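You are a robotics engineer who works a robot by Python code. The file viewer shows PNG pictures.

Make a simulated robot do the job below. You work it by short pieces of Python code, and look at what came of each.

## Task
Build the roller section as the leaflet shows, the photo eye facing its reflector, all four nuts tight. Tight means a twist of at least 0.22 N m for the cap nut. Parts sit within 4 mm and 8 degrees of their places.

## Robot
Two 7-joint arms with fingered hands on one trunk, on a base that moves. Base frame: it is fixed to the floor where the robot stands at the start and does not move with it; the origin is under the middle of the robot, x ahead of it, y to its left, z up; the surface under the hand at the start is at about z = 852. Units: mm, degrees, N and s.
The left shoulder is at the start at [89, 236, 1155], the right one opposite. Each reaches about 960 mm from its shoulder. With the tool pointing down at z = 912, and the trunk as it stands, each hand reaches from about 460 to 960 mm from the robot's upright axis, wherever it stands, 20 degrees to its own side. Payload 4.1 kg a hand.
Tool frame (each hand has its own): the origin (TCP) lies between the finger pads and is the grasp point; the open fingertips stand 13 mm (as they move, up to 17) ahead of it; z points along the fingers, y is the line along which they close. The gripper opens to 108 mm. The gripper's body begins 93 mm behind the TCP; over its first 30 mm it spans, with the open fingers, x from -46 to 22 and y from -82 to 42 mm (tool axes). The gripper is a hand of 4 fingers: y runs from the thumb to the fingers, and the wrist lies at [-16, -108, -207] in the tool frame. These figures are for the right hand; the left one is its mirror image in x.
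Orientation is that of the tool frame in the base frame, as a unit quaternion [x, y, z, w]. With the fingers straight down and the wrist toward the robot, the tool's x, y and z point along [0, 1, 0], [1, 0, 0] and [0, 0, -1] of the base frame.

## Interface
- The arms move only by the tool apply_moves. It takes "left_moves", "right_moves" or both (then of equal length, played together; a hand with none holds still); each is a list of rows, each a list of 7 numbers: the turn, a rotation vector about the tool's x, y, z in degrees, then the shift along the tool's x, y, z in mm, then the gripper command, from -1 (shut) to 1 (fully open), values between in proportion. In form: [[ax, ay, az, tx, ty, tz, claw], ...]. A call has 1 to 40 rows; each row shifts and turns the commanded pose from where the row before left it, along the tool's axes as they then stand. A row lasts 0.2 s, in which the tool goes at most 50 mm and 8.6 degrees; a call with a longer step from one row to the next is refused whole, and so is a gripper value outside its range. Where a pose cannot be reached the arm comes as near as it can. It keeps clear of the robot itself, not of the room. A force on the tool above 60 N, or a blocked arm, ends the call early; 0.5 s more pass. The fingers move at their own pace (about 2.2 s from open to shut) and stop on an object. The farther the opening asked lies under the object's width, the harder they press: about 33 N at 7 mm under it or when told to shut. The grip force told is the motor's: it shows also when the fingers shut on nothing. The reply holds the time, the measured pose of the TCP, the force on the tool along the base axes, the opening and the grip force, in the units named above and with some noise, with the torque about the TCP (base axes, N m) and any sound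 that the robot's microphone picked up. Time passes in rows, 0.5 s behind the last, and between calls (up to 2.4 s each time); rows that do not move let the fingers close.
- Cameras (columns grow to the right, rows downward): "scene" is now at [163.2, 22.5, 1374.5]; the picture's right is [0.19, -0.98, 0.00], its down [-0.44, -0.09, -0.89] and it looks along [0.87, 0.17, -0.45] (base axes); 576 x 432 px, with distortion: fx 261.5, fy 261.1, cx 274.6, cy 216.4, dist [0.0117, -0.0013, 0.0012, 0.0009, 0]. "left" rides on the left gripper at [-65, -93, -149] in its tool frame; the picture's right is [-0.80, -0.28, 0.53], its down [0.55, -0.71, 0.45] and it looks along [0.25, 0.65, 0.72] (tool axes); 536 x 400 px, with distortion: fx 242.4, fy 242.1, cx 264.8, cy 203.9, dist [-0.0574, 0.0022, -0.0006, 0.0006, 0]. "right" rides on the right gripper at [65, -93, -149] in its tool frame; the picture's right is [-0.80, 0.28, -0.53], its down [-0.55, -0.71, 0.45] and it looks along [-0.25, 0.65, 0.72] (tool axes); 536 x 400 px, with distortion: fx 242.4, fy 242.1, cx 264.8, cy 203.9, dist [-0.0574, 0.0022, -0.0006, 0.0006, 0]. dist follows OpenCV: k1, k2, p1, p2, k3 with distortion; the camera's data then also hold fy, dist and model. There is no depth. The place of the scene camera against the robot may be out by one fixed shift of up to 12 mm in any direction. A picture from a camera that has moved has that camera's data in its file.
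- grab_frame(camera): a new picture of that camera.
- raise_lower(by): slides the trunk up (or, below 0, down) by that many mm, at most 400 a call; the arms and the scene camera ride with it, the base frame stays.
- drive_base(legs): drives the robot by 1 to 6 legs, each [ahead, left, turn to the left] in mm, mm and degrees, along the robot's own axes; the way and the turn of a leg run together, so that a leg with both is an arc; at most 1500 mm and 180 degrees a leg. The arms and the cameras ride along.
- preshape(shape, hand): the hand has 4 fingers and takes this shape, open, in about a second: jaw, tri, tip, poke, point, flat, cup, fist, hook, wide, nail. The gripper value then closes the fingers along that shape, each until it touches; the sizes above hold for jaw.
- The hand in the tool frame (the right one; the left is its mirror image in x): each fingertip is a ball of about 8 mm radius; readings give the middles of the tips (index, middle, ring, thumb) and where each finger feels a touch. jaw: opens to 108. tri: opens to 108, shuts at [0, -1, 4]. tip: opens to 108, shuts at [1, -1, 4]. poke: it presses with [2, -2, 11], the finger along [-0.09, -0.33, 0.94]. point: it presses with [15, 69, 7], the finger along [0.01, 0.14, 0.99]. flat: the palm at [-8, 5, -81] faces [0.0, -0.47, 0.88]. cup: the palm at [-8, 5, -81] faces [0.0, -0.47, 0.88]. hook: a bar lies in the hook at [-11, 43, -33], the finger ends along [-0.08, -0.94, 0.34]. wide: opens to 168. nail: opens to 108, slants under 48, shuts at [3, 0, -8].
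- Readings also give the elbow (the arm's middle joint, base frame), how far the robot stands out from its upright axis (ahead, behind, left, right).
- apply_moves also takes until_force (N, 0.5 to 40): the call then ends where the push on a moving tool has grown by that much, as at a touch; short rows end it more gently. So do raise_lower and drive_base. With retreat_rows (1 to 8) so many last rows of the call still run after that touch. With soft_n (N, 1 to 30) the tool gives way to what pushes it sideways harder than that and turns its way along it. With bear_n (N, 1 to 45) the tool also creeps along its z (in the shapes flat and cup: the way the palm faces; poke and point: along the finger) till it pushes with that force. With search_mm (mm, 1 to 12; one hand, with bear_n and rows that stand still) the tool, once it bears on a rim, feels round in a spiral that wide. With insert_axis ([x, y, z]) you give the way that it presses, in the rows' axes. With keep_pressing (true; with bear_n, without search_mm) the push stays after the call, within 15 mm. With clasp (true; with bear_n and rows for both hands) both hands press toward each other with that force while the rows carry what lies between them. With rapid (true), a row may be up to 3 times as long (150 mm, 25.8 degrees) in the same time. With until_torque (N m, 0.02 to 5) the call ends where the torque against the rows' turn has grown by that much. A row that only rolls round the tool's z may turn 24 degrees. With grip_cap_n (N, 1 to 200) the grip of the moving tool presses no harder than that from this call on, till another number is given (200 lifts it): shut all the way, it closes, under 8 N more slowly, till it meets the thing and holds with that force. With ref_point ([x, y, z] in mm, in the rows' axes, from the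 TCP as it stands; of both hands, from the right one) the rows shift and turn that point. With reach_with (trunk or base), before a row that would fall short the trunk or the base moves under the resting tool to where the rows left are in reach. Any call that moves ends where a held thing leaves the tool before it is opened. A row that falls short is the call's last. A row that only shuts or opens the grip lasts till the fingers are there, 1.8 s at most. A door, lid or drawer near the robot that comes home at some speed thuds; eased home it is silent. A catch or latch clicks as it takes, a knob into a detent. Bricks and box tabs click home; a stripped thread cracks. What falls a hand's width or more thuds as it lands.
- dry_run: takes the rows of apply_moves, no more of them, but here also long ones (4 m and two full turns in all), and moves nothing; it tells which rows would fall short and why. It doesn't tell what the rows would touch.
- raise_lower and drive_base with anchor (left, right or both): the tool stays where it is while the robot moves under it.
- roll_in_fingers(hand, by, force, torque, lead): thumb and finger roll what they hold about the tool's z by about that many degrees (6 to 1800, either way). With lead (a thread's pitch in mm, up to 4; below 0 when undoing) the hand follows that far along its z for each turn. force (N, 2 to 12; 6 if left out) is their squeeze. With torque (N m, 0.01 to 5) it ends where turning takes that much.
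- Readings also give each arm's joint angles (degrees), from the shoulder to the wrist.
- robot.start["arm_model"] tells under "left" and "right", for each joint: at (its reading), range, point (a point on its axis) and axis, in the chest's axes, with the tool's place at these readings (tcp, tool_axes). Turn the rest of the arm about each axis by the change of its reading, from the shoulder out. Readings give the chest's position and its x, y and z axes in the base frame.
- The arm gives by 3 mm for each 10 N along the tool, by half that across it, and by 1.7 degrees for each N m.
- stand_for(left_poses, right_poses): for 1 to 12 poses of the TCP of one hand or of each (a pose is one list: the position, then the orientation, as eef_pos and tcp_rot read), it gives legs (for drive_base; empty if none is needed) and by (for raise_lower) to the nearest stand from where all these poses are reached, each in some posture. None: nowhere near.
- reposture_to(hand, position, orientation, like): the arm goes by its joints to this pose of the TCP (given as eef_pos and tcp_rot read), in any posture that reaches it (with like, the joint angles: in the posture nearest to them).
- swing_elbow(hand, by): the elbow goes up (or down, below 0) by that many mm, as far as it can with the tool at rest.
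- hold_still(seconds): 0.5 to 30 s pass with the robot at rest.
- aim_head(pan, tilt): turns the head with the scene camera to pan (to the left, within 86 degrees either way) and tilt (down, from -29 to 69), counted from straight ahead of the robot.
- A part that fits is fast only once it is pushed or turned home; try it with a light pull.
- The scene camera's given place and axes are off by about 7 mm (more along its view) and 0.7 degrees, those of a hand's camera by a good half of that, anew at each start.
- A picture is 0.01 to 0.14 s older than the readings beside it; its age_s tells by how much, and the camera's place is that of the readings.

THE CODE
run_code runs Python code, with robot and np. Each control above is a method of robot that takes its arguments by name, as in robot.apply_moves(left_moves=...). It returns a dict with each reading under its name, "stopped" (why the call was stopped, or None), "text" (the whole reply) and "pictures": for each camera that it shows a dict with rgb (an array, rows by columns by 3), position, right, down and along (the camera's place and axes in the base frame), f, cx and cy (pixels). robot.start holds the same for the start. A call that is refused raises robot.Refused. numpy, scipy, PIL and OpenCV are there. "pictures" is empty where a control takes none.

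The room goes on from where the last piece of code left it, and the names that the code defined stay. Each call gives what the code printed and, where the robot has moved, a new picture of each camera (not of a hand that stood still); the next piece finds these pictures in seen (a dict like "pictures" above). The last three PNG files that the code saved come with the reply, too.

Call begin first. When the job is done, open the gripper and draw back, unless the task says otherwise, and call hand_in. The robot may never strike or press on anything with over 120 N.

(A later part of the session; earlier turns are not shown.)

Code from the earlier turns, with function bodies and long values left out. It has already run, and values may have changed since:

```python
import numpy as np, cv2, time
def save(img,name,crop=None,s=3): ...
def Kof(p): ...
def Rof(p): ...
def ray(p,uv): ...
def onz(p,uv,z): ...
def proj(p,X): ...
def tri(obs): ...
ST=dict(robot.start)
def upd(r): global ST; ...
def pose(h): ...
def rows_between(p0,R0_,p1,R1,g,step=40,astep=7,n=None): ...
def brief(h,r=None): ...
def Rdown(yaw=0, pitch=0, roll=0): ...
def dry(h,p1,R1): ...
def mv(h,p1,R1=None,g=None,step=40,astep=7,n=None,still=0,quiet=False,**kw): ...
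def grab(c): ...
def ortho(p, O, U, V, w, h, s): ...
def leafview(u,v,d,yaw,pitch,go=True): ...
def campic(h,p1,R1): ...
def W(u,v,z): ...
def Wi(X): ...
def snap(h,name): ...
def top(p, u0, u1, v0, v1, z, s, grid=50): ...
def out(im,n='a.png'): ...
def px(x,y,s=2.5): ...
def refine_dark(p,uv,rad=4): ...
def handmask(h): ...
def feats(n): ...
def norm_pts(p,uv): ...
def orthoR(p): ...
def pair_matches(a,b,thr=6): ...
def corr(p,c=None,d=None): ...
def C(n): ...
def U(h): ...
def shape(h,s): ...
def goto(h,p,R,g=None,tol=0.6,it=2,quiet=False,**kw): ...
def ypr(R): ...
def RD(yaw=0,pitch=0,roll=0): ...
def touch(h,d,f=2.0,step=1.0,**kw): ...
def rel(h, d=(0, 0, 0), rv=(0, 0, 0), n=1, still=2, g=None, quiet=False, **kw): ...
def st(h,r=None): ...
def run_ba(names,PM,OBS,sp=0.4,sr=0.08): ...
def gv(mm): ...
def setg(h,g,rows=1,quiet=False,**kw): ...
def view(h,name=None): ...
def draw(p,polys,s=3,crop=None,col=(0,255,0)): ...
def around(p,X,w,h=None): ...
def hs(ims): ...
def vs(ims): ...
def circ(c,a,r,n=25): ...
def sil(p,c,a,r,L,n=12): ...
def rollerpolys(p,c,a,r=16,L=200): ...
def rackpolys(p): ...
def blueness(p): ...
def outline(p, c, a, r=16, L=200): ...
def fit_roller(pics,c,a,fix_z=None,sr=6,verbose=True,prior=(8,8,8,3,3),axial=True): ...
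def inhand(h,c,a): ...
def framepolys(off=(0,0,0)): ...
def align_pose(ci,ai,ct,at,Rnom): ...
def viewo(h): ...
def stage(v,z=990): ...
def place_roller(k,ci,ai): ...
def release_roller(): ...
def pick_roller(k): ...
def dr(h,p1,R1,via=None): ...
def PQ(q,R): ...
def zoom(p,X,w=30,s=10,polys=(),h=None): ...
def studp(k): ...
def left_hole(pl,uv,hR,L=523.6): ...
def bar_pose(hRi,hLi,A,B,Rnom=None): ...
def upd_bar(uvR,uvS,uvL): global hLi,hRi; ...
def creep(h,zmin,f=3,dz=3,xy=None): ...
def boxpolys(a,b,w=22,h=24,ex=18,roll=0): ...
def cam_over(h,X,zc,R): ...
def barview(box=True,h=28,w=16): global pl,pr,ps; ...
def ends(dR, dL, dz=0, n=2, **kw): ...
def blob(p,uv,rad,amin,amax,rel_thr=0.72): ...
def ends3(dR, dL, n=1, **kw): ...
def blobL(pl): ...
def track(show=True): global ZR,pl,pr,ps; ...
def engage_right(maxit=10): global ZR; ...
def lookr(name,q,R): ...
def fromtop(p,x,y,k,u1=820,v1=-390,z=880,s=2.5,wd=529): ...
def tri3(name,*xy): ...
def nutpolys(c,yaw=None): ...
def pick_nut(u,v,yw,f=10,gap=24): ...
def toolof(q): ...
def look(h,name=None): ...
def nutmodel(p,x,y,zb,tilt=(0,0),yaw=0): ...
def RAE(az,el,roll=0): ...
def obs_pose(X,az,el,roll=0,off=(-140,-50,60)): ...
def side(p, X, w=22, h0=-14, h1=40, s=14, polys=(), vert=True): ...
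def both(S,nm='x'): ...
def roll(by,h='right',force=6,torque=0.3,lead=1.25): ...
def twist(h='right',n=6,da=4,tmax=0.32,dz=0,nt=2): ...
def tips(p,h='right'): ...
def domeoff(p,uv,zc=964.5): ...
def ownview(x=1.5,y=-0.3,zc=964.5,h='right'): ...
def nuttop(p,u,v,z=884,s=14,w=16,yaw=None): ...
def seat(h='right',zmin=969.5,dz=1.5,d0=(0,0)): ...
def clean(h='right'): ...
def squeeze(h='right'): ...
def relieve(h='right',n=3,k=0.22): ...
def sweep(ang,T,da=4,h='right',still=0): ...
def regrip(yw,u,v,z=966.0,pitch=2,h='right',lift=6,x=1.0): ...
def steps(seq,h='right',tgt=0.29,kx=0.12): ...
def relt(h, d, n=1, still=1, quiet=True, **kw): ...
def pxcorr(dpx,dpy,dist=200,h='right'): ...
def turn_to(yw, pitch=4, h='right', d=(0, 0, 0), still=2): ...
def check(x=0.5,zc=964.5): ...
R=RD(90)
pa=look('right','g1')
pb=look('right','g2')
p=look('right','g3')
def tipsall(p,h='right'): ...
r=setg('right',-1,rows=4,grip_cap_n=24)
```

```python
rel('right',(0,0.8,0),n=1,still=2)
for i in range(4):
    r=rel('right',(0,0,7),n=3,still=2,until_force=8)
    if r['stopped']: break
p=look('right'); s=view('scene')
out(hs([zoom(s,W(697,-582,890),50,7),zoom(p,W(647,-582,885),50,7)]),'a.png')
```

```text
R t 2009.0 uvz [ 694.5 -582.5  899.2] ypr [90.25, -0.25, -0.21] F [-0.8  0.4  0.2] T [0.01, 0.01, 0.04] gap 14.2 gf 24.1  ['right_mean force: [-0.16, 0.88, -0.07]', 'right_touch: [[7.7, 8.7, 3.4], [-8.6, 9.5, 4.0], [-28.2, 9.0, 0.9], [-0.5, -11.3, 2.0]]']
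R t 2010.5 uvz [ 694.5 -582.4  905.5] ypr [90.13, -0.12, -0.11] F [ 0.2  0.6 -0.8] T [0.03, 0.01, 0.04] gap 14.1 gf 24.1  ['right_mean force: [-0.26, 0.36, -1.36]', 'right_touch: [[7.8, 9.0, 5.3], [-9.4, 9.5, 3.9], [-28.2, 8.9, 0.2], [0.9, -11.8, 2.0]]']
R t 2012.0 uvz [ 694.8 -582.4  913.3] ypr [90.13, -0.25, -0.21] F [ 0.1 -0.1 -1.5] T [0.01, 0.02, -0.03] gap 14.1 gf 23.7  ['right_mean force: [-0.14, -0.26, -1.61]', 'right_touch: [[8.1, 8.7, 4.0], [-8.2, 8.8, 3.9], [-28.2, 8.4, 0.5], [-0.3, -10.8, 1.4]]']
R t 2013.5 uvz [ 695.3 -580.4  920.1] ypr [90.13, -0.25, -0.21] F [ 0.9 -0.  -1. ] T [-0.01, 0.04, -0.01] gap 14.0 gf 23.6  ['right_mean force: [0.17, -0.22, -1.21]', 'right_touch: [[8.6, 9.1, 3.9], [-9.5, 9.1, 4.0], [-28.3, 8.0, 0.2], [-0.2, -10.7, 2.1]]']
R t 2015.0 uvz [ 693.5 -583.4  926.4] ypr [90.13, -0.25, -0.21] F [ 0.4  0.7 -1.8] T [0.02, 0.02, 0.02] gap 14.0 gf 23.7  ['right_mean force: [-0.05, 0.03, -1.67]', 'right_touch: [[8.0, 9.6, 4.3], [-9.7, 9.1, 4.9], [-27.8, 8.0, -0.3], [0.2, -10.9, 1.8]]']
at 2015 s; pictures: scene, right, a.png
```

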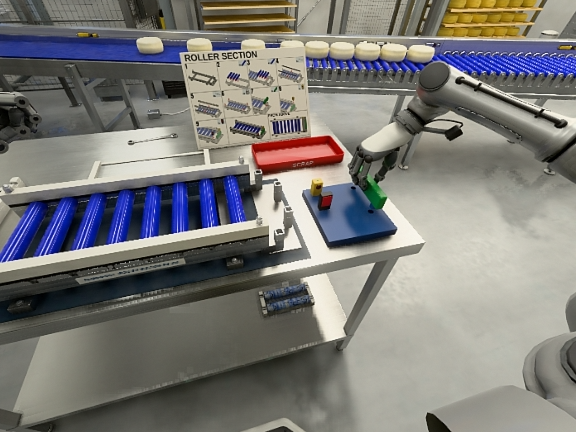

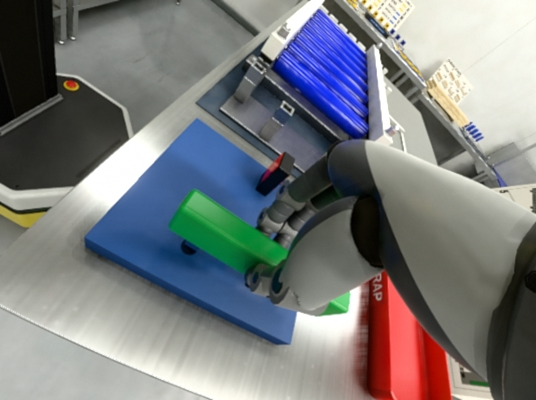

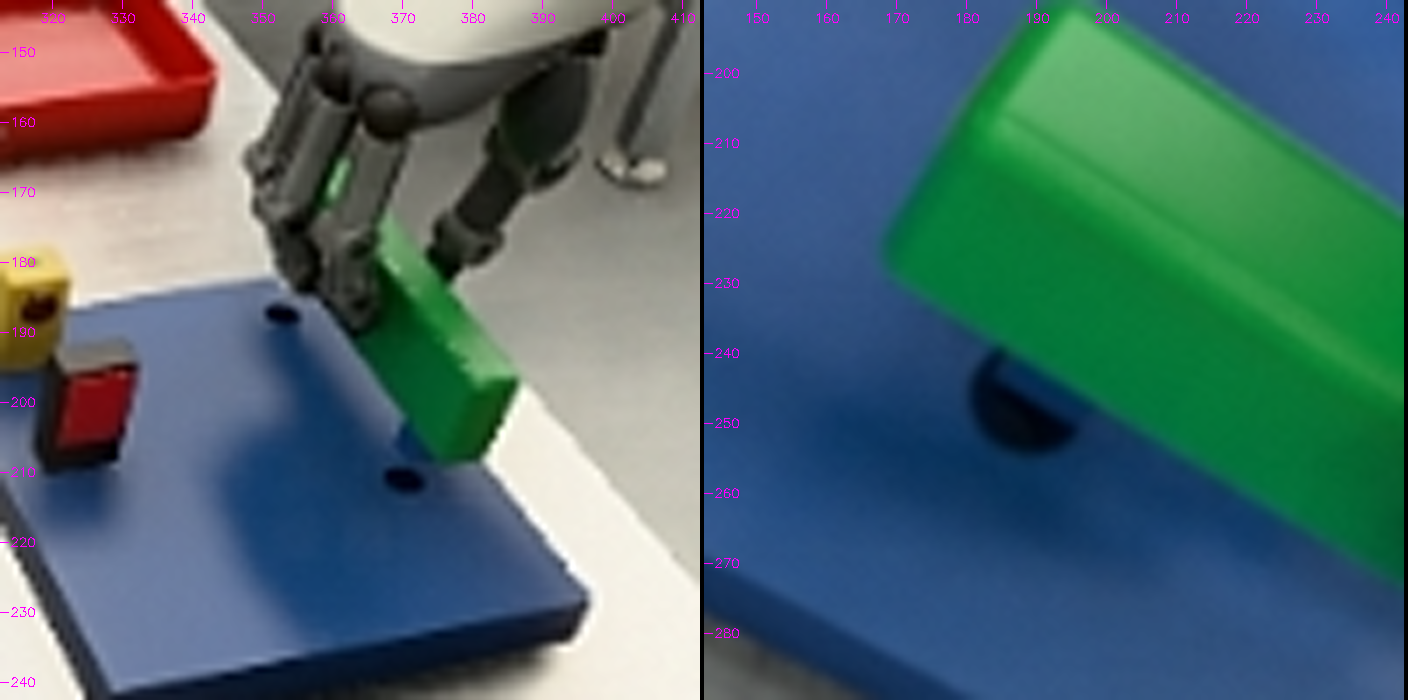

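```python
mv('right',W(694.5,-582.5,1005),None,step=15,quiet=True)
r=mv('right',W(709.5,-359.8,1005),RD(90),step=20,still=2,quiet=True); st('right',r); print(Wi(ST['right_elbow']))
G=W(712.1,-360.6,915)
for az,el,off in((-55,40,(-120,-75,100)),(-30,40,(-130,-75,100)),(10,40,(-130,-75,100))):
    P,R_=obs_pose(G,az,el,off=off)
    print(az,'cam',Wi(P+R_.apply([-65,-93,-149])),'wrist',Wi(P+R_.apply([16,-108,-207])))
    dr('left',P,R_,via=P+[0,0,60])
```

```text
R t 2020.2 uvz [ 710.2 -358.2 1005.2] ypr [89.9, -0.01, -0.11] F [-0.1  0.6 -0.9] T [-0.02, 0.02, 0.01] gap 13.5 gf 24.0  ['right_mean force: [0.26, 0.19, -1.34]', 'right_touch: [[9.2, 9.1, 5.3], [-10.1, 9.1, 3.8], [-25.9, 8.8, -0.1], [0.4, -10.6, 2.4]]']
[ 468.9 -690.2 1134.9]
-55 cam [ 641.1 -163.3 1061.3] wrist [ 676.4  -72.6 1087.1]
left [ 794.1 -268.5 1036.7] every row is in reach
-30 cam [ 569.4 -203.2 1061.3] wrist [ 563.1 -106.  1087.1]
left [ 752.5 -233.8 1036.7] every row is in reach
10 cam [ 501.6 -331.7 1061.3] wrist [ 434.3 -261.3 1087.1]
left [ 661.6 -237.5 1036.7] every row is in reach
at 2020 s; pictures: scene, right
```

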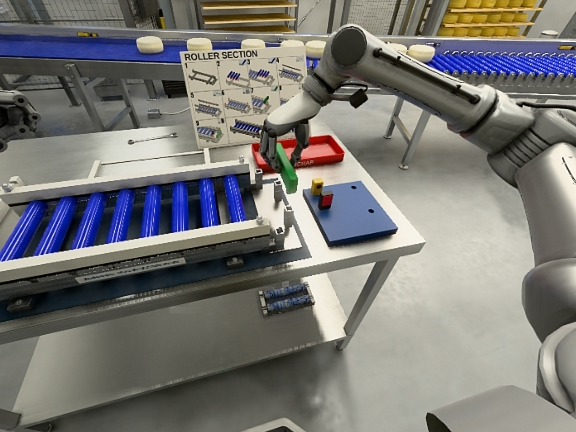

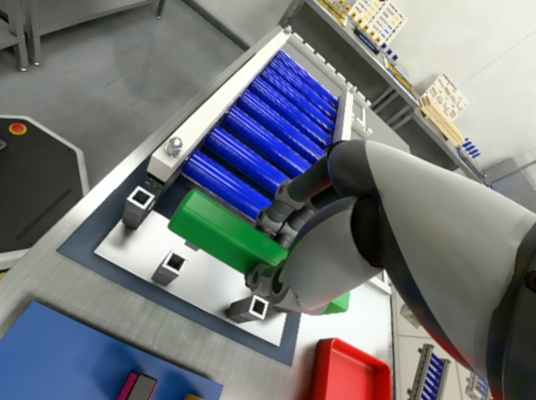

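```python
RL=RAE(-35,40); PL=W(755,-190,1012)
r=mv('left',PL+[0,0,90],RL,step=25,astep=5,still=1,quiet=True); print(Wi(ST['left_elbow']))
r=mv('left',PL,RL,step=15,still=1,quiet=True); st('left',r); print(Wi(ST['left_elbow']),ST['left_joint angles'])
r=rel('right',(0,-1,-35),n=7,still=3,until_force=3)
l=look('left'); p=look('right'); print(Wi(p['t']))
G1=W(662.1,-360.9,915); G2=W(762.1,-360.4,915)
out(vs([hs([side(l,G1,h0=-18,h1=34,s=11),side(l,G2,h0=-18,h1=34,s=11)]),hs([side(p,G1,h0=-22,h1=30,s=11),side(p,G2,h0=-22,h1=30,s=11)])]),'a.png')
```

```text
[ 486.6  277.9 1109.7]
L t 2025.7 uvz [ 753.7 -191.2 1012.8] ypr [-35.25, 50.08, 0.22] F [ 0.  -0.4  0.3] T [0.02, -0.03, 0.0] gap 0.1 gf 0.0  
[ 473.8  272.1 1034. ] [56.9, 49.3, -70.2, 118.2, -20.9, -42.8, 92.1]
R t 2028.2 uvz [ 708.7 -360.4  971.2] ypr [90.02, 0.23, -0.02] F [-0.5  1.  -2. ] T [-0.01, -0.03, -0.02] gap 14.0 gf 24.3  ['right_mean force: [0.02, -0.02, -1.44]', 'right_touch: [[8.7, 8.5, 3.8], [-9.8, 8.3, 4.0], [-26.4, 8.6, 1.2], [0.4, -12.2, 2.0]]']
[ 707.9 -362.3  970.6]
side right dir (u,v): [-0.92, -0.39]
side right dir (u,v): [-0.74, -0.67]
side right dir (u,v): [0.98, -0.22]
side right dir (u,v): [0.61, -0.79]
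at 2028 s; pictures: scene, right, left, a.png
```

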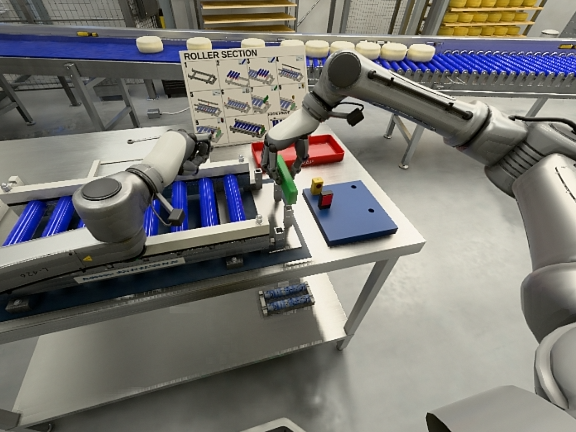

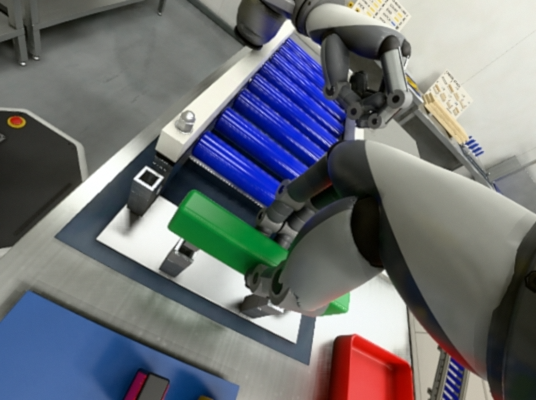

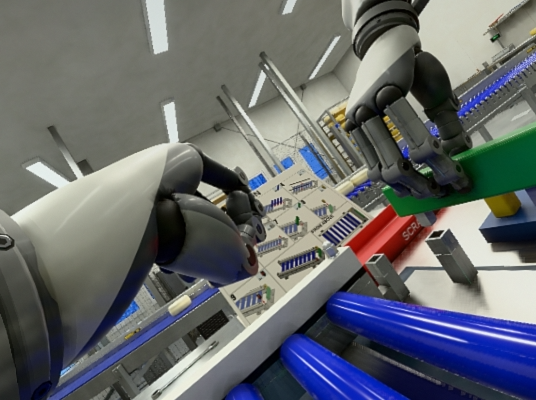

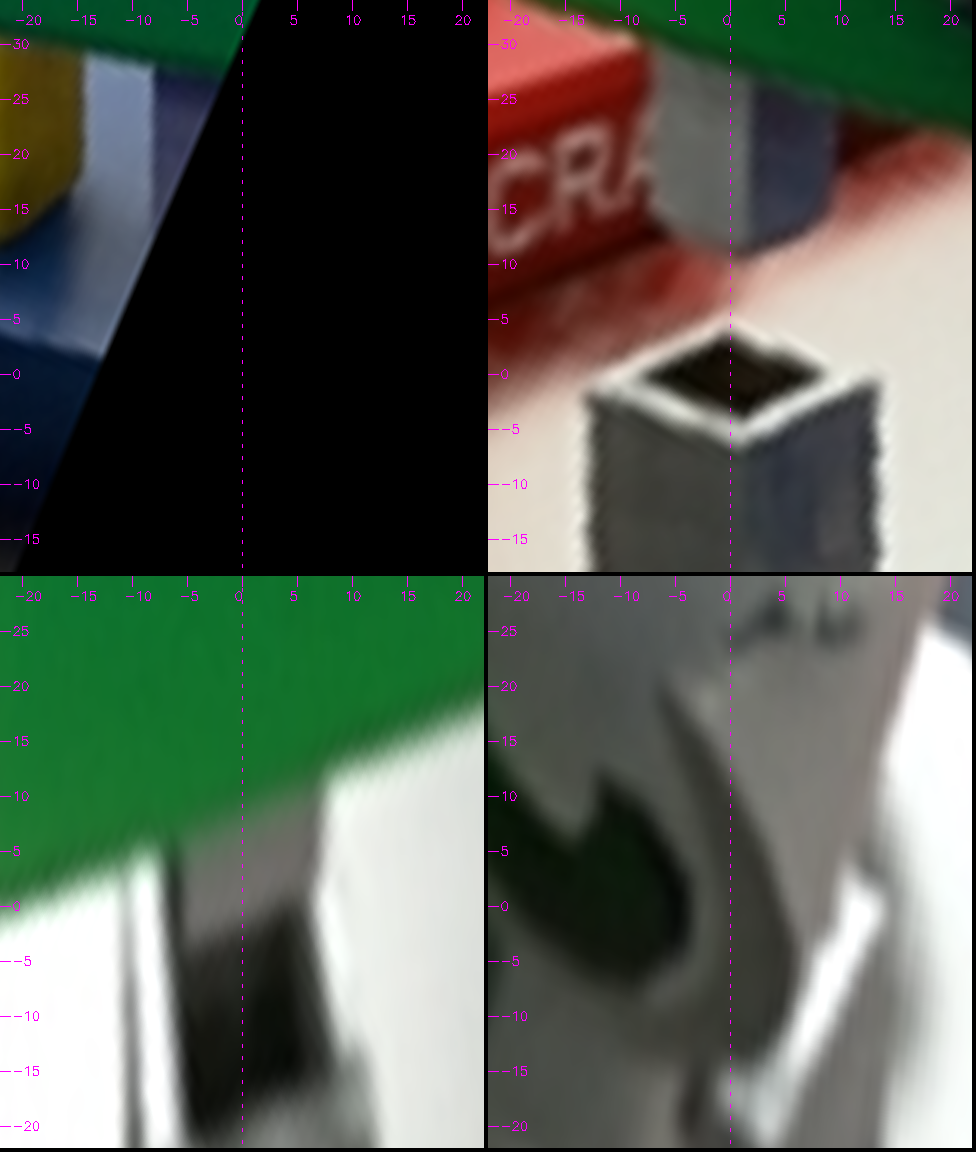

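```python
RL=RAE(-41,42); PL=W(700,-200,1005)
r=mv('left',PL,RL,step=15,astep=3,still=2,quiet=True); st('left',r); print(Wi(ST['left_elbow']))
r=rel('right',(0,0,-7),n=3,still=3,until_force=3)
l=look('left'); p=look('right'); print(Wi(p['t']))
out(vs([hs([side(l,G1,h0=-14,h1=26,s=14),side(l,G2,h0=-14,h1=26,s=14)]),hs([side(p,G1,h0=-26,h1=14,s=14),side(view('scene'),G1,h0=-14,h1=26,s=14)])]),'a.png')
```

```text
L t 2029.9 uvz [ 699.5 -200.7 1005.4] ypr [-40.34, 47.68, -0.29] F [ 0.1  0.8 -0.4] T [-0.0, -0.02, 0.01] gap 0.1 gf 0.1  ['left_mean force: [0.07, 0.13, 0.0]']
[ 462.2  286.6 1039.6]
R t 2031.6 uvz [ 708.7 -361.1  964.1] ypr [90.02, 0.23, -0.02] F [ 0.4 -0.2 -1.4] T [0.02, -0.0, 0.02] gap 13.7 gf 23.7  ['right_mean force: [-0.03, 0.03, -1.47]', 'right_touch: [[9.0, 8.1, 4.3], [-9.3, 7.6, 4.1], [-27.4, 8.3, -0.3], [-0.4, -12.2, 2.2]]']
[ 708.8 -362.6  964.6]
side right dir (u,v): [-0.85, -0.53]
side right dir (u,v): [-0.68, -0.73]
side right dir (u,v): [0.98, -0.21]
side right dir (u,v): [-0.33, -0.94]
at 2032 s; pictures: scene, right, left, a.png
```

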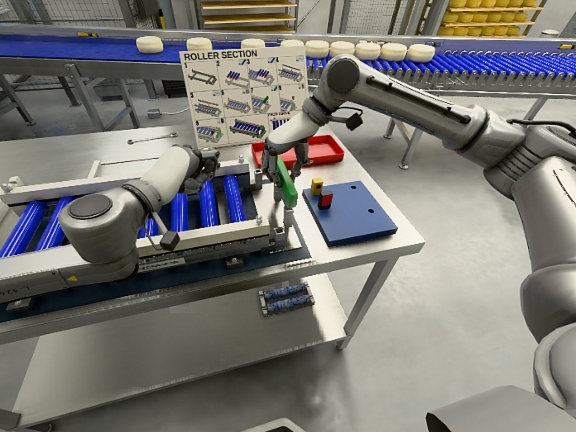

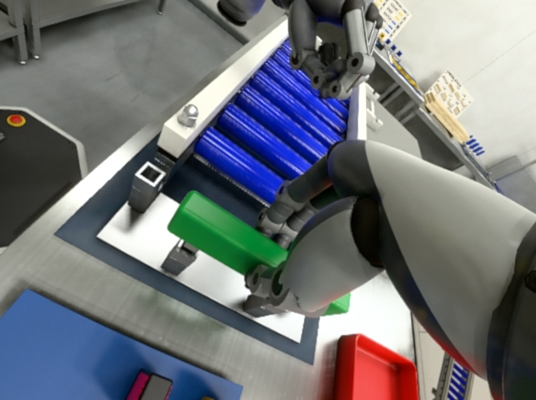

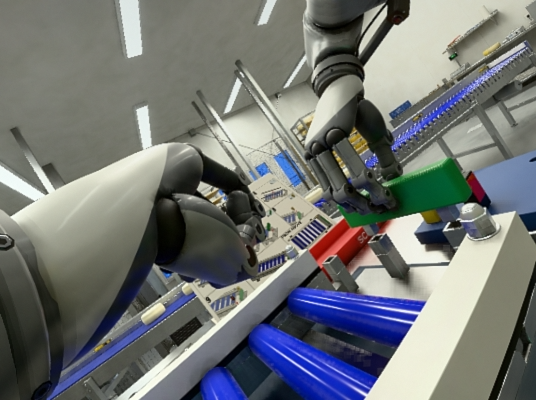

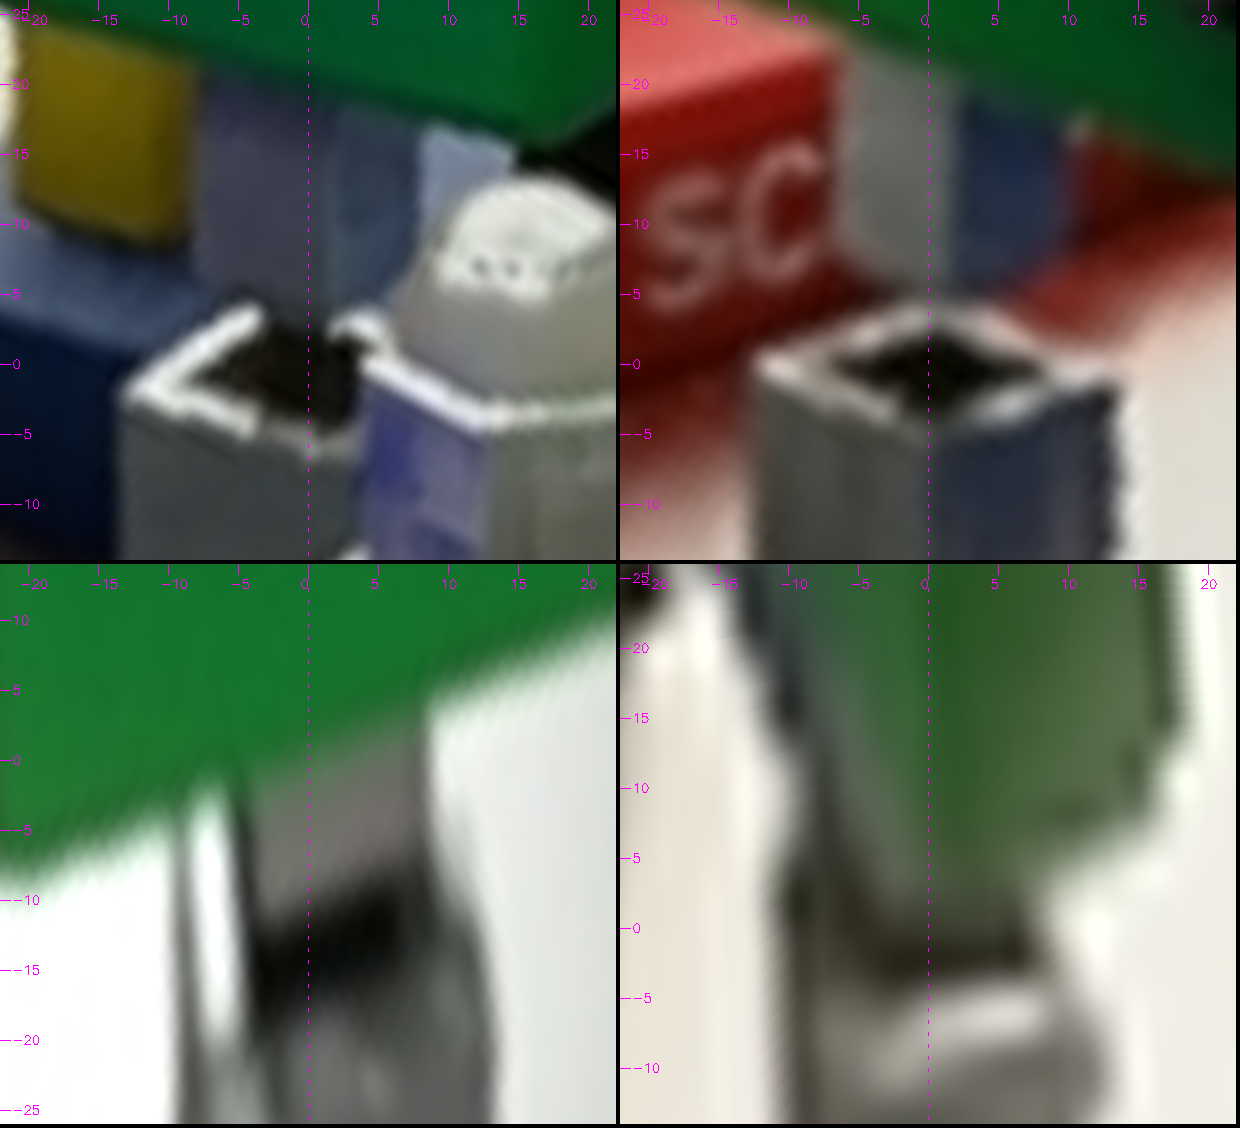

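```python
rel('right',(0.5,0.5,-2),(0,0,0.6),n=2,still=2,quiet=True)
def insert(h,total,dz=2.5,fmax=3.0,w=0):
    done=0
    while done<total:
        F=Wi(ST[h+'_mean force']); lat=np.where(np.abs(F[:2])>0.8,np.clip(F[:2]*0.25,-.6,.6),0)
        d=min(dz,total-done)
        r=rel(h,(lat[0],lat[1],-d),n=2,still=3,quiet=True); done+=d; F=Wi(ST[h+'_mean force'])
        print(round(done,1),U(h),F,np.round(Wi(ST[h+'_ft_torque']),2).tolist())
        if F[2]>fmax or r['stopped']: break
    return done
insert('right',25)
l=look('left'); p=look('right'); print(Wi(p['t']))
out(hs([side(l,G1,h0=-14,h1=26,s=14),side(l,G2,h0=-14,h1=26,s=14)]),'a.png')
```

```text
2.5 [ 710.7 -360.8  960.4] [ 0.2  0.1 -1.5] [0.0, 0.0, 0.01]
5.0 [ 710.7 -359.7  957.6] [-0.4  0.1 -1.4] [0.01, 0.03, 0.01]
7.5 [ 710.5 -361.1  955.3] [ 0.   0.3 -1.4] [-0.01, 0.02, -0.02]
10.0 [ 709.7 -361.   953.4] [ 0.1  0.4 -1.4] [0.0, 0.03, 0.01]
12.5 [ 710.  -361.6  950.5] [-0.8  0.4 -1. ] [0.05, 0.01, 0.02]
15.0 [ 710.3 -360.3  948.4] [-0.9  0.7 -1.3] [0.04, 0.01, 0.05]
17.5 [ 710.1 -361.2  946.5] [-0.7  0.6 -0.8] [0.03, 0.04, 0.01]
20.0 [ 710.2 -360.2  943. ] [-1.   0.6 -1.1] [0.02, 0.03, 0.02]
22.5 [ 710.3 -360.5  942. ] [-0.3  2.3  1.2] [0.07, -0.01, 0.04]
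25.0 [ 711.2 -359.5  941.5] [0.  1.1 7.6] [-0.05, -0.03, 0.02]
[ 709.  -360.6  940.3]
side right dir (u,v): [-0.85, -0.53]
side right dir (u,v): [-0.68, -0.73]
at 2048 s; pictures: scene, right, a.png
```

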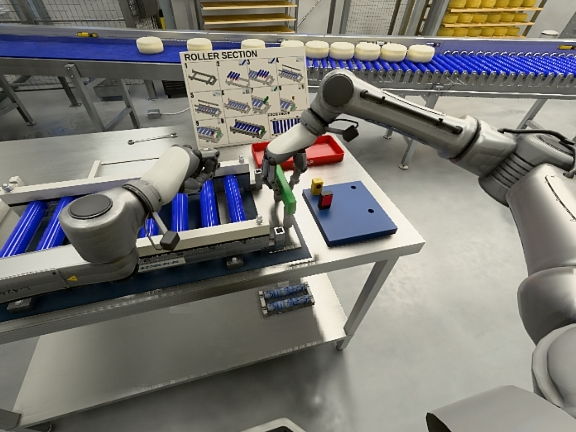

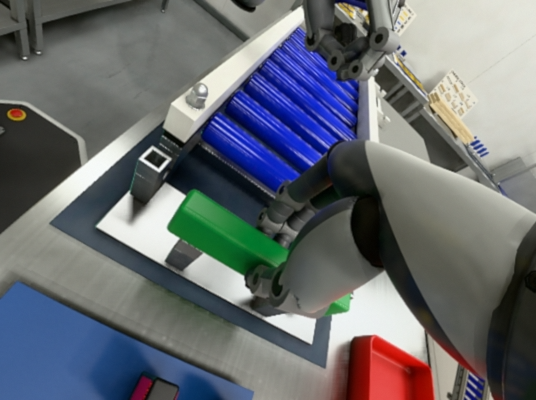

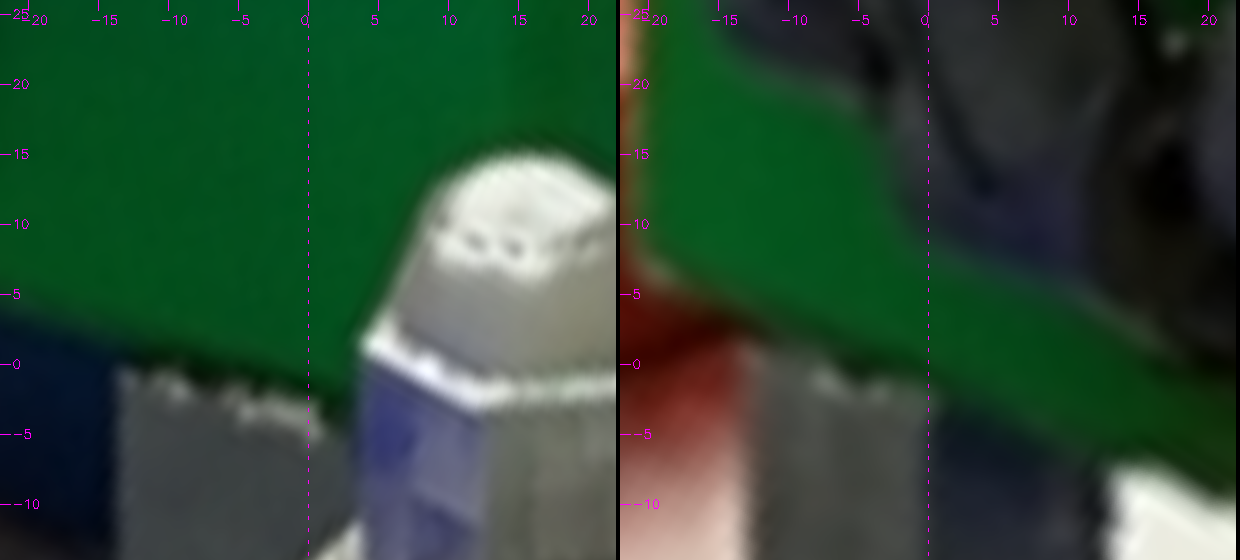

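```python
r=rel('right',(0,0,-2.8),n=3,still=3)
r=rel('right',(0,0,5),n=2,still=2)
setg('right',gv(42),rows=2)
rel('right',(0,0,70),n=7,still=1)
l=look('left'); p=look('right')
out(hs([side(l,G1,h0=-14,h1=26,s=11),side(l,G2,h0=-14,h1=26,s=11),top(p,600,820,-400,-320,955,2.5,grid=20)]),'a.png')
```

```text
R t 2049.6 uvz [ 711.3 -359.3  941.3] ypr [90.36, 0.1, -0.24] F [-0.4 -0.4 10.7] T [-0.07, -0.05, 0.01] gap 15.2 gf 23.6  ['right_mean force: [-0.5, -0.49, 10.53]', 'right_touch: [[8.9, 7.6, 3.9], [-9.1, 7.5, 4.3], [-26.6, 7.9, 0.5], [-0.2, -12.0, 2.9]]']
R t 2050.9 uvz [ 709.6 -359.8  942.1] ypr [90.59, 0.23, -0.02] F [0.9 1.6 1.7] T [0.01, -0.03, -0.01] gap 15.1 gf 24.1  ['right_mean force: [1.12, 1.59, 0.84]', 'right_touch: [[9.1, 7.9, 4.0], [-9.2, 7.6, 3.9], [-27.5, 7.6, 0.3], [0.4, -11.6, 1.3]]']
R t 2052.5 uvz [ 709.3 -359.6  941.4] ypr [90.59, 0.23, -0.02] F [ 0.4 -0.1  0.3] T [0.03, 0.01, 0.0] gap 43.0 gf 0.1  ['right_mean force: [0.34, 0.75, 0.58]']
[[8.8, 29.0, 5.4], [-8.1, 28.7, 3.7], [-26.4, 29.2, 0.2], [-1.2, -28.4, 3.4]]
R t 2054.3 uvz [ 709.4 -359.9 1010.4] ypr [90.36, 0.11, -0.01] F [ 0.   0.  -0.1] T [0.01, -0.02, -0.02] gap 42.9 gf 0.1  
side right dir (u,v): [-0.85, -0.53]
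side right dir (u,v): [-0.68, -0.73]
at 2054 s; pictures: scene, right, a.png
```

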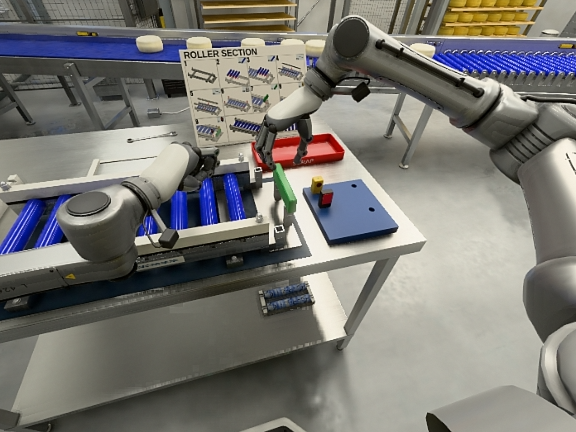

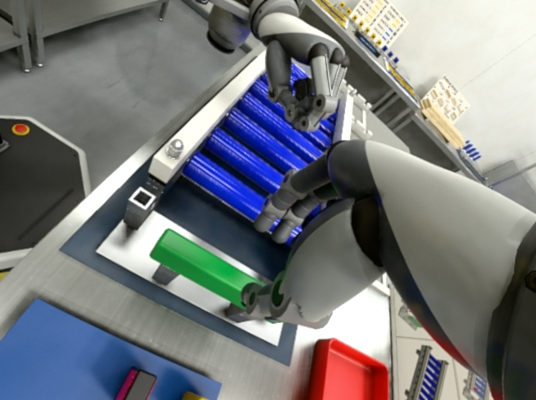

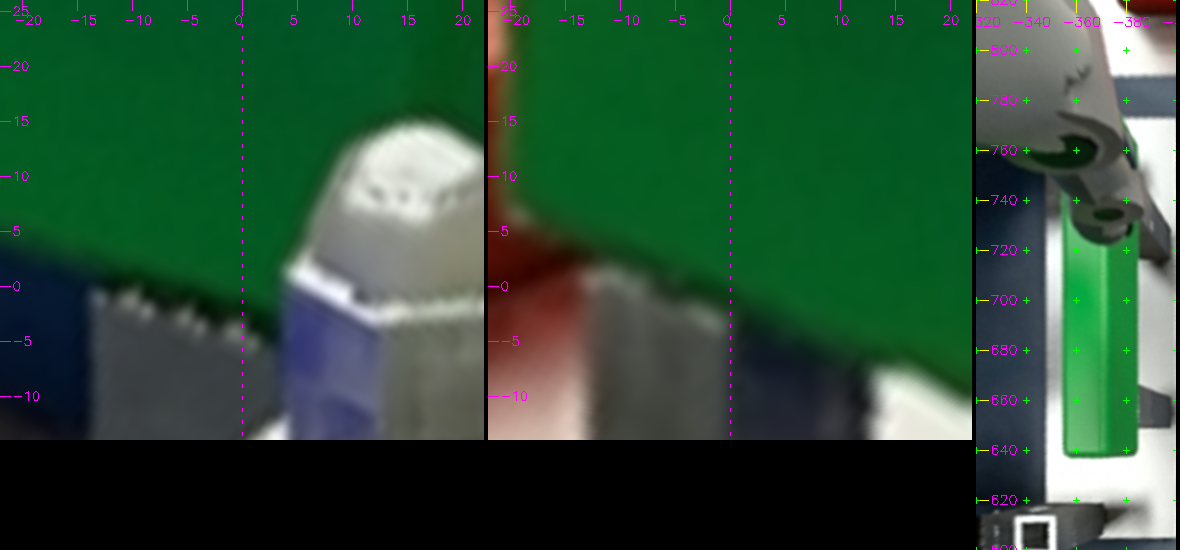

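```python
rel('left',(0,40,30),n=3,still=0,quiet=True)
mv('right',W(747,-467.5,1020),RD(45),step=25,astep=5,quiet=True)
shape('right','tri')
setg('right',gv(35),rows=2,quiet=True)
R=RD(0)
mv('right',W(748,-467.5,1000),R,step=25,astep=5,still=2,quiet=True)
r=mv('right',W(748,-467.5,948),R,step=8,still=3,quiet=True); st('right',r); print(ST['right_fingertips'],Wi(ST['right_elbow']))
p=look('right','e1'); print(Wi(p['t']))
E=W(736.5,-467.5,895)
front=ortho(p,E+W(0,25,35),W(0,-1,0),np.array([0,0,-1.]),50,65,10).copy()
for z in range(870,930,10): cv2.putText(front,str(z),(2,int((930-z)*10)+4),0,0.45,(255,0,255),1); cv2.line(front,(35,int((930-z)*10)),(50,int((930-z)*10)),(255,0,255),1)
out(hs([top(p,715,780,-495,-440,917,10,grid=5),front]),'a.png')
```

```text
[[9.5, 60.8, 3.9], [-8.8, 60.4, 5.1], [-26.8, -7.9, -54.2], [-6.9, -60.3, 1.5]] 103.8
R t 2065.7 uvz [ 749.8 -469.5  947.7] ypr [-0.19, -0.19, -0.31] F [ 0.6 -0.7  0.8] T [0.03, -0.0, 0.01] gap 33.1 gf 0.1  ['right_mean force: [0.39, -0.22, -0.14]']
[[9.1, 24.0, 4.0], [-8.7, 24.8, 4.8], [-26.9, -8.1, -59.7], [-2.2, -25.7, 3.2]] [ 411.4 -743.1 1125. ]
[ 746.9 -468.4  948.7]
at 2066 s; pictures: scene, right, left, a.png
```

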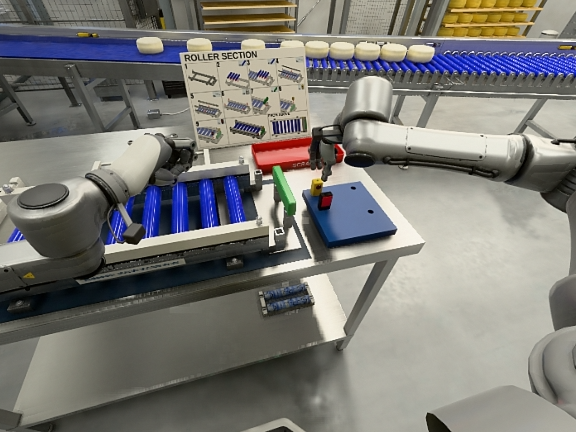

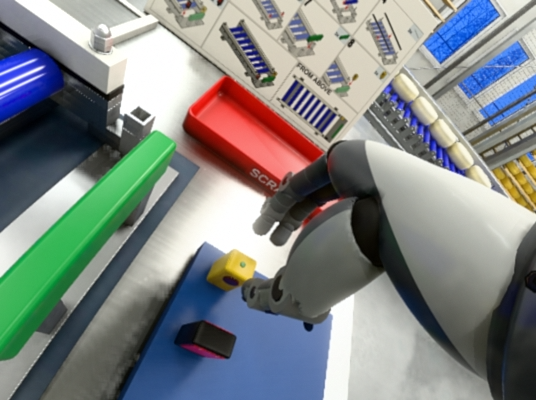

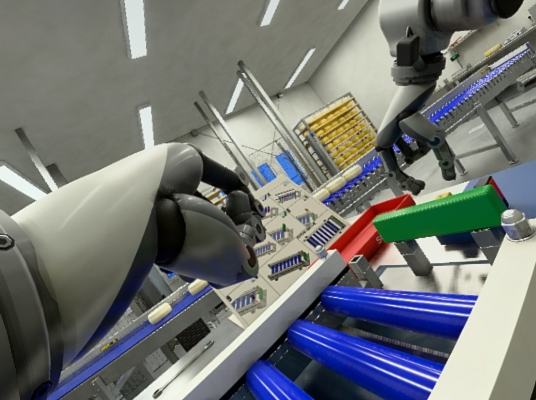

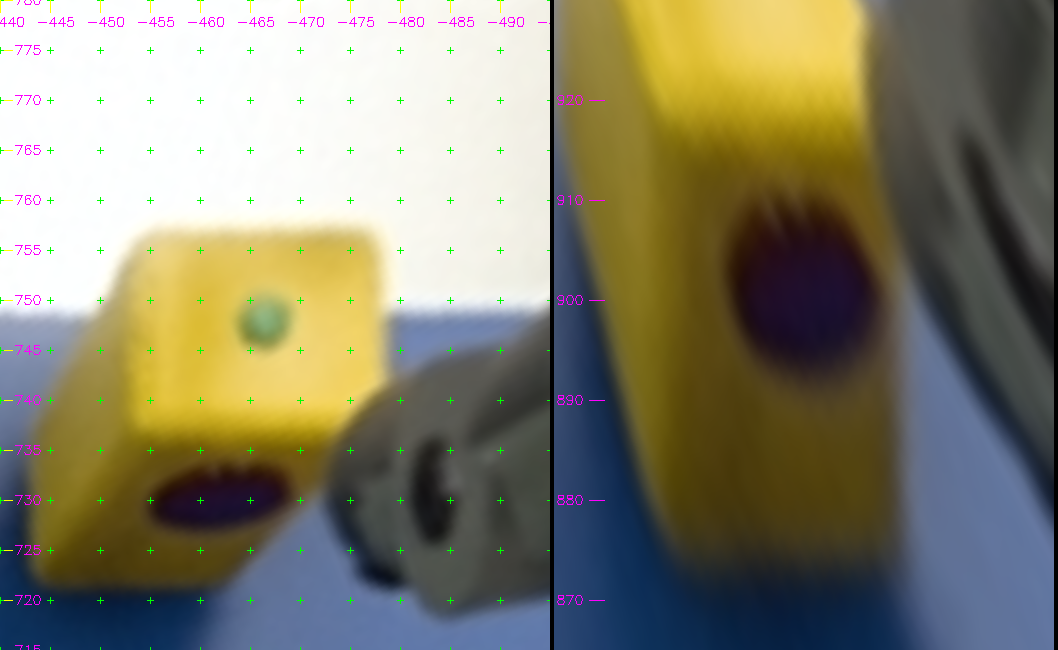

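```python
rel('right',(0,2.3,-12),n=3,still=1,quiet=True)
r=rel('right',(0,0,-28),n=10,still=2,until_force=2.5)
if not r['stopped']:
    r=setg('right',-1,rows=3,grip_cap_n=7)
p=look('right'); out(zoom(p,p['t'],45,8,tips(p)),'a.png')
```

```text
R t 2069.4 uvz [ 749.  -464.8  908.8] ypr [-0.19, -0.19, -0.31] F [-0.5  1.1  0.6] T [-0.01, 0.01, -0.01] gap 33.1 gf 0.1  ['right_mean force: [0.28, -0.01, -0.44]']
R t 2071.2 uvz [ 748.9 -464.7  908.8] ypr [-0.19, -0.19, -0.31] F [-0.5 -1.2  0.2] T [-0.01, -0.04, 0.01] gap 17.6 gf 7.5  ['right_mean force: [-0.04, 0.05, 0.04]', 'right_touch: [[9.6, 10.9, 4.8], [-9.4, 11.3, 5.9], -, [-1.2, -10.9, 2.8]]']
[[9.1, 16.2, 4.2], [-10.5, 16.3, 4.6], [-27.7, -6.3, -67.2], [-0.6, -17.7, 2.9]]
at 2071 s; pictures: scene, right, a.png
```

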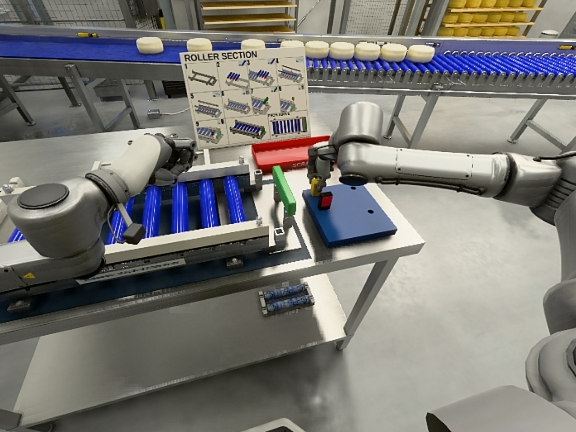

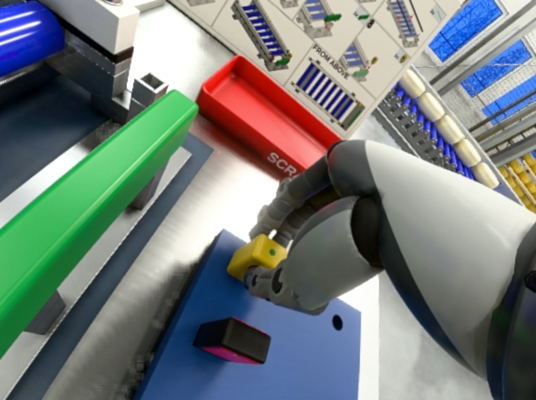

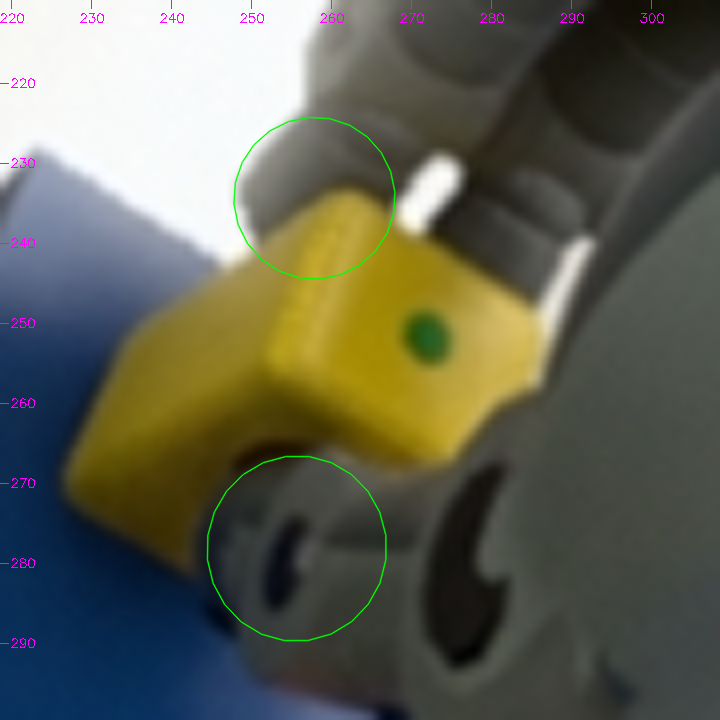

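```python
r=setg('right',-1,rows=2,grip_cap_n=15)
for i in range(2):
    r=rel('right',(0,0,13),n=4,still=2,until_force=6)
    if r['stopped']: break
if not r['stopped']:
    mv('right',W(748,-465,1030),None,step=15,quiet=True)
    r=mv('right',W(824.3,-320.3,1030),RD(0),step=20,still=1,quiet=True)
    r=mv('right',W(824.3,-320.3,995),RD(0),step=8,still=3,quiet=True); st('right',r)
    p=look('right','e2'); print(Wi(p['t']))
    KF=W(824.3,-320.6,915)
    def sq(c,a,b=None):
        b=b or a; return np.array([c+W(sx*a/2,sy*b/2,0) for sx,sy in((1,1),(1,-1),(-1,-1),(-1,1),(1,1))])
    out(hs([zoom(p,KF+[0,0,25],45,8),zoom(p,KF+[0,0,25],45,8,[sq(KF,19),sq(KF,13)])]),'a.png')
```

```text
R t 2072.1 uvz [ 748.9 -464.7  908.6] ypr [-0.19, -0.19, -0.31] F [-0.  -0.1 -0.2] T [0.01, -0.01, -0.05] gap 17.6 gf 15.1  ['right_mean force: [-0.03, 0.03, -0.03]', 'right_touch: [[8.7, 11.4, 4.7], [-9.3, 9.9, 4.6], -, [0.1, -10.5, 2.4]]']
[[9.4, 15.9, 3.6], [-9.3, 16.0, 4.0], [-27.2, -5.4, -71.1], [0.5, -17.3, 3.0]]
R t 2073.8 uvz [ 748.4 -466.   920.2] ypr [-0.19, -0.19, -0.31] F [ 0.2  1.1 -0.7] T [0.01, -0.01, 0.03] gap 16.2 gf 14.8  ['right_mean force: [0.13, 0.06, -0.36]', 'right_touch: [[10.1, 11.6, 4.3], [-8.7, 10.3, 5.1], -, [0.3, -11.2, 3.0]]']
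R t 2075.5 uvz [ 748.  -465.6  932.1] ypr [-0.19, -0.19, -0.31] F [-0.  -0.2 -0.3] T [0.04, -0.03, 0.0] gap 16.5 gf 15.4  ['right_mean force: [0.1, 0.11, -0.35]', 'right_touch: [[9.5, 10.8, 3.8], [-10.6, 9.8, 3.9], -, [-0.2, -11.7, 3.3]]']
R t 2082.0 uvz [ 823.6 -320.8  995.5] ypr [0.22, -0.47, 0.2] F [ 0.3  0.4 -1. ] T [0.03, -0.0, -0.03] gap 16.2 gf 15.3  ['right_mean force: [-0.02, -0.24, -0.31]', 'right_touch: [[9.3, 9.8, 4.2], [-10.1, 9.8, 5.0], -, [0.0, -12.2, 2.9]]']
[ 822.5 -321.2  996.7]
at 2082 s; pictures: scene, right, a.png
```

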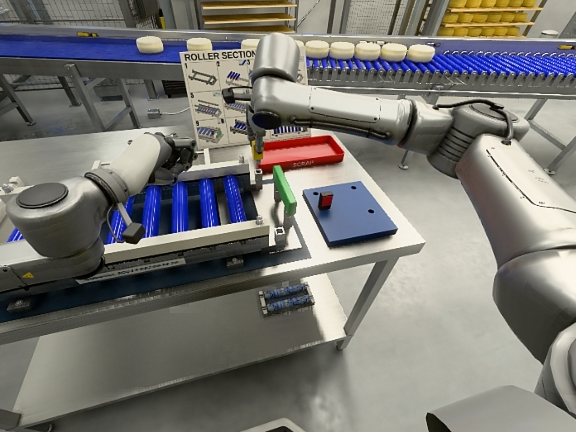

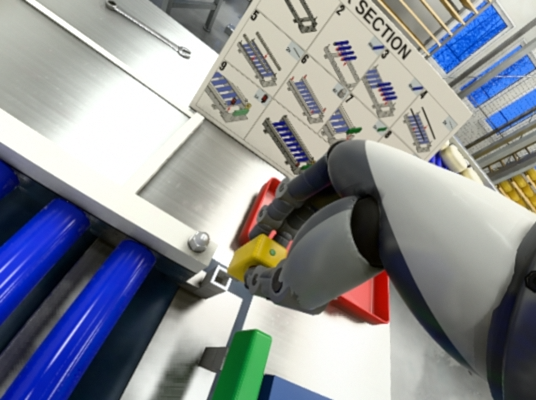

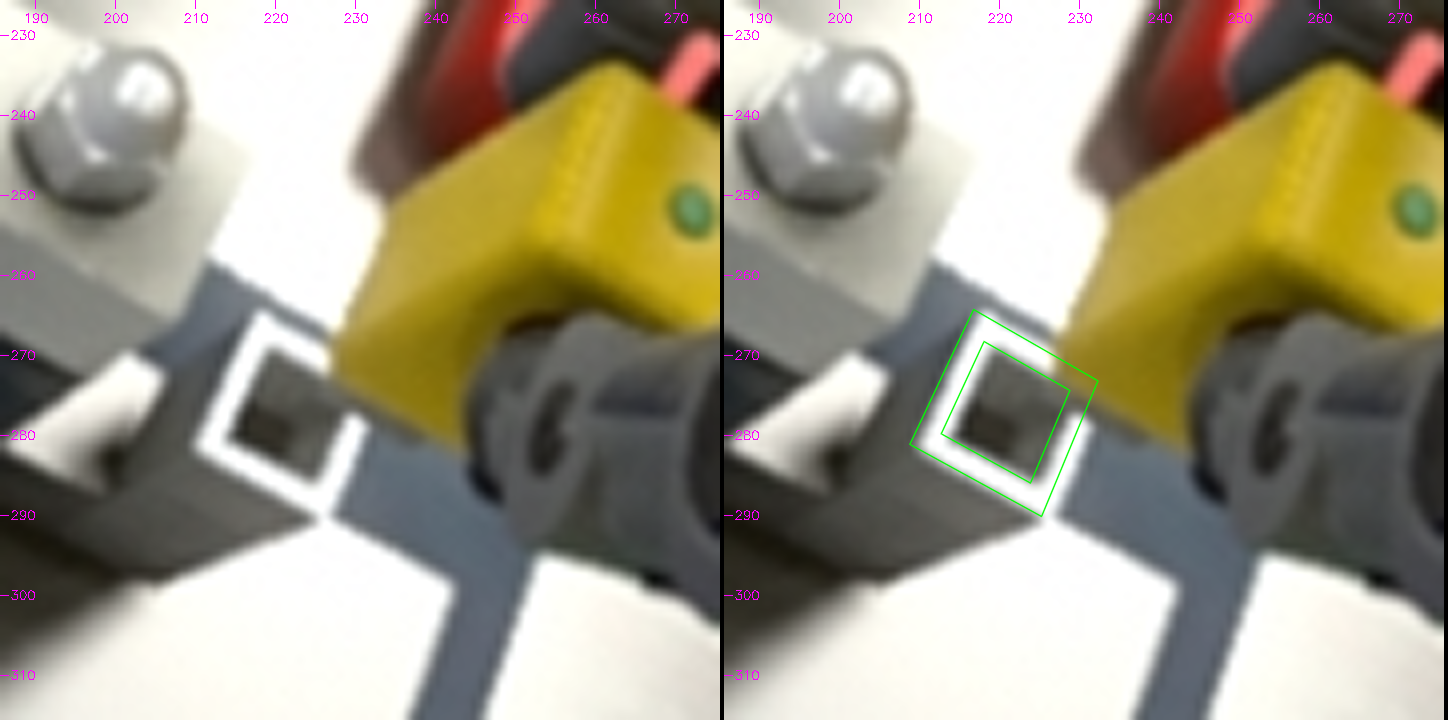

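```python
def intool(p,uv,z):
    o=p['Rt'].inv().apply(p['position']-p['t']); d=p['Rt'].inv().apply(ray(p,uv)); return (o+d*(z-o[2])/d[2]).round(1)
print('LED',intool(p,(272,252),-9.5),'corners',intool(p,(226.3,271),36.5),intool(p,(234,251.5),36.5))
RL=RAE(-28,40); PL=W(690,-150,1035)-RL.apply([-65,-93,-149]); print(Wi(PL))
r=mv('left',PL+[0,0,40],RL,step=20,astep=4,still=1,quiet=True); print(Wi(ST['left_elbow']))
r=mv('left',PL,RL,step=15,still=1,quiet=True); st('left',r); print(Wi(ST['left_elbow']))
r=rel('right',(0.8,-0.5,-20),n=6,still=3,until_force=2)
l=look('left'); p=look('right'); print(Wi(p['t']))
out(hs([side(l,KF,h0=-14,h1=36,s=13),side(p,KF,h0=-26,h1=24,s=13)]),'a.png')
```

```text
LED [-0.8  0.1 -9.5] corners [11.4 -9.2 36.5] [11.9  9.8 36.5]
[ 874.1 -174.3 1010.5]
[ 507.6  234.8 1067.3]
L t 2085.8 uvz [ 870.8 -174.5 1010.3] ypr [-27.92, 50.34, -0.05] F [-0.3  0.6  0.8] T [-0.03, 0.01, -0.05] gap 0.1 gf 0.0  
[ 495.4  231.  1032.4]
R t 2088.1 uvz [ 826.7 -321.6  976.1] ypr [0.22, -0.47, 0.2] F [0.5 0.3 0.7] T [0.04, 0.01, -0.02] gap 16.2 gf 14.9  ['right_mean force: [-0.05, 0.01, -0.85]', 'right_touch: [[9.5, 9.8, 4.1], [-9.9, 10.1, 3.4], -, [-0.4, -12.5, 2.8]]']
[ 825.4 -321.4  974.1]
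side right dir (u,v): [-0.77, -0.64]
side right dir (u,v): [-0.6, -0.8]
at 2088 s; pictures: scene, right, left, a.png
```

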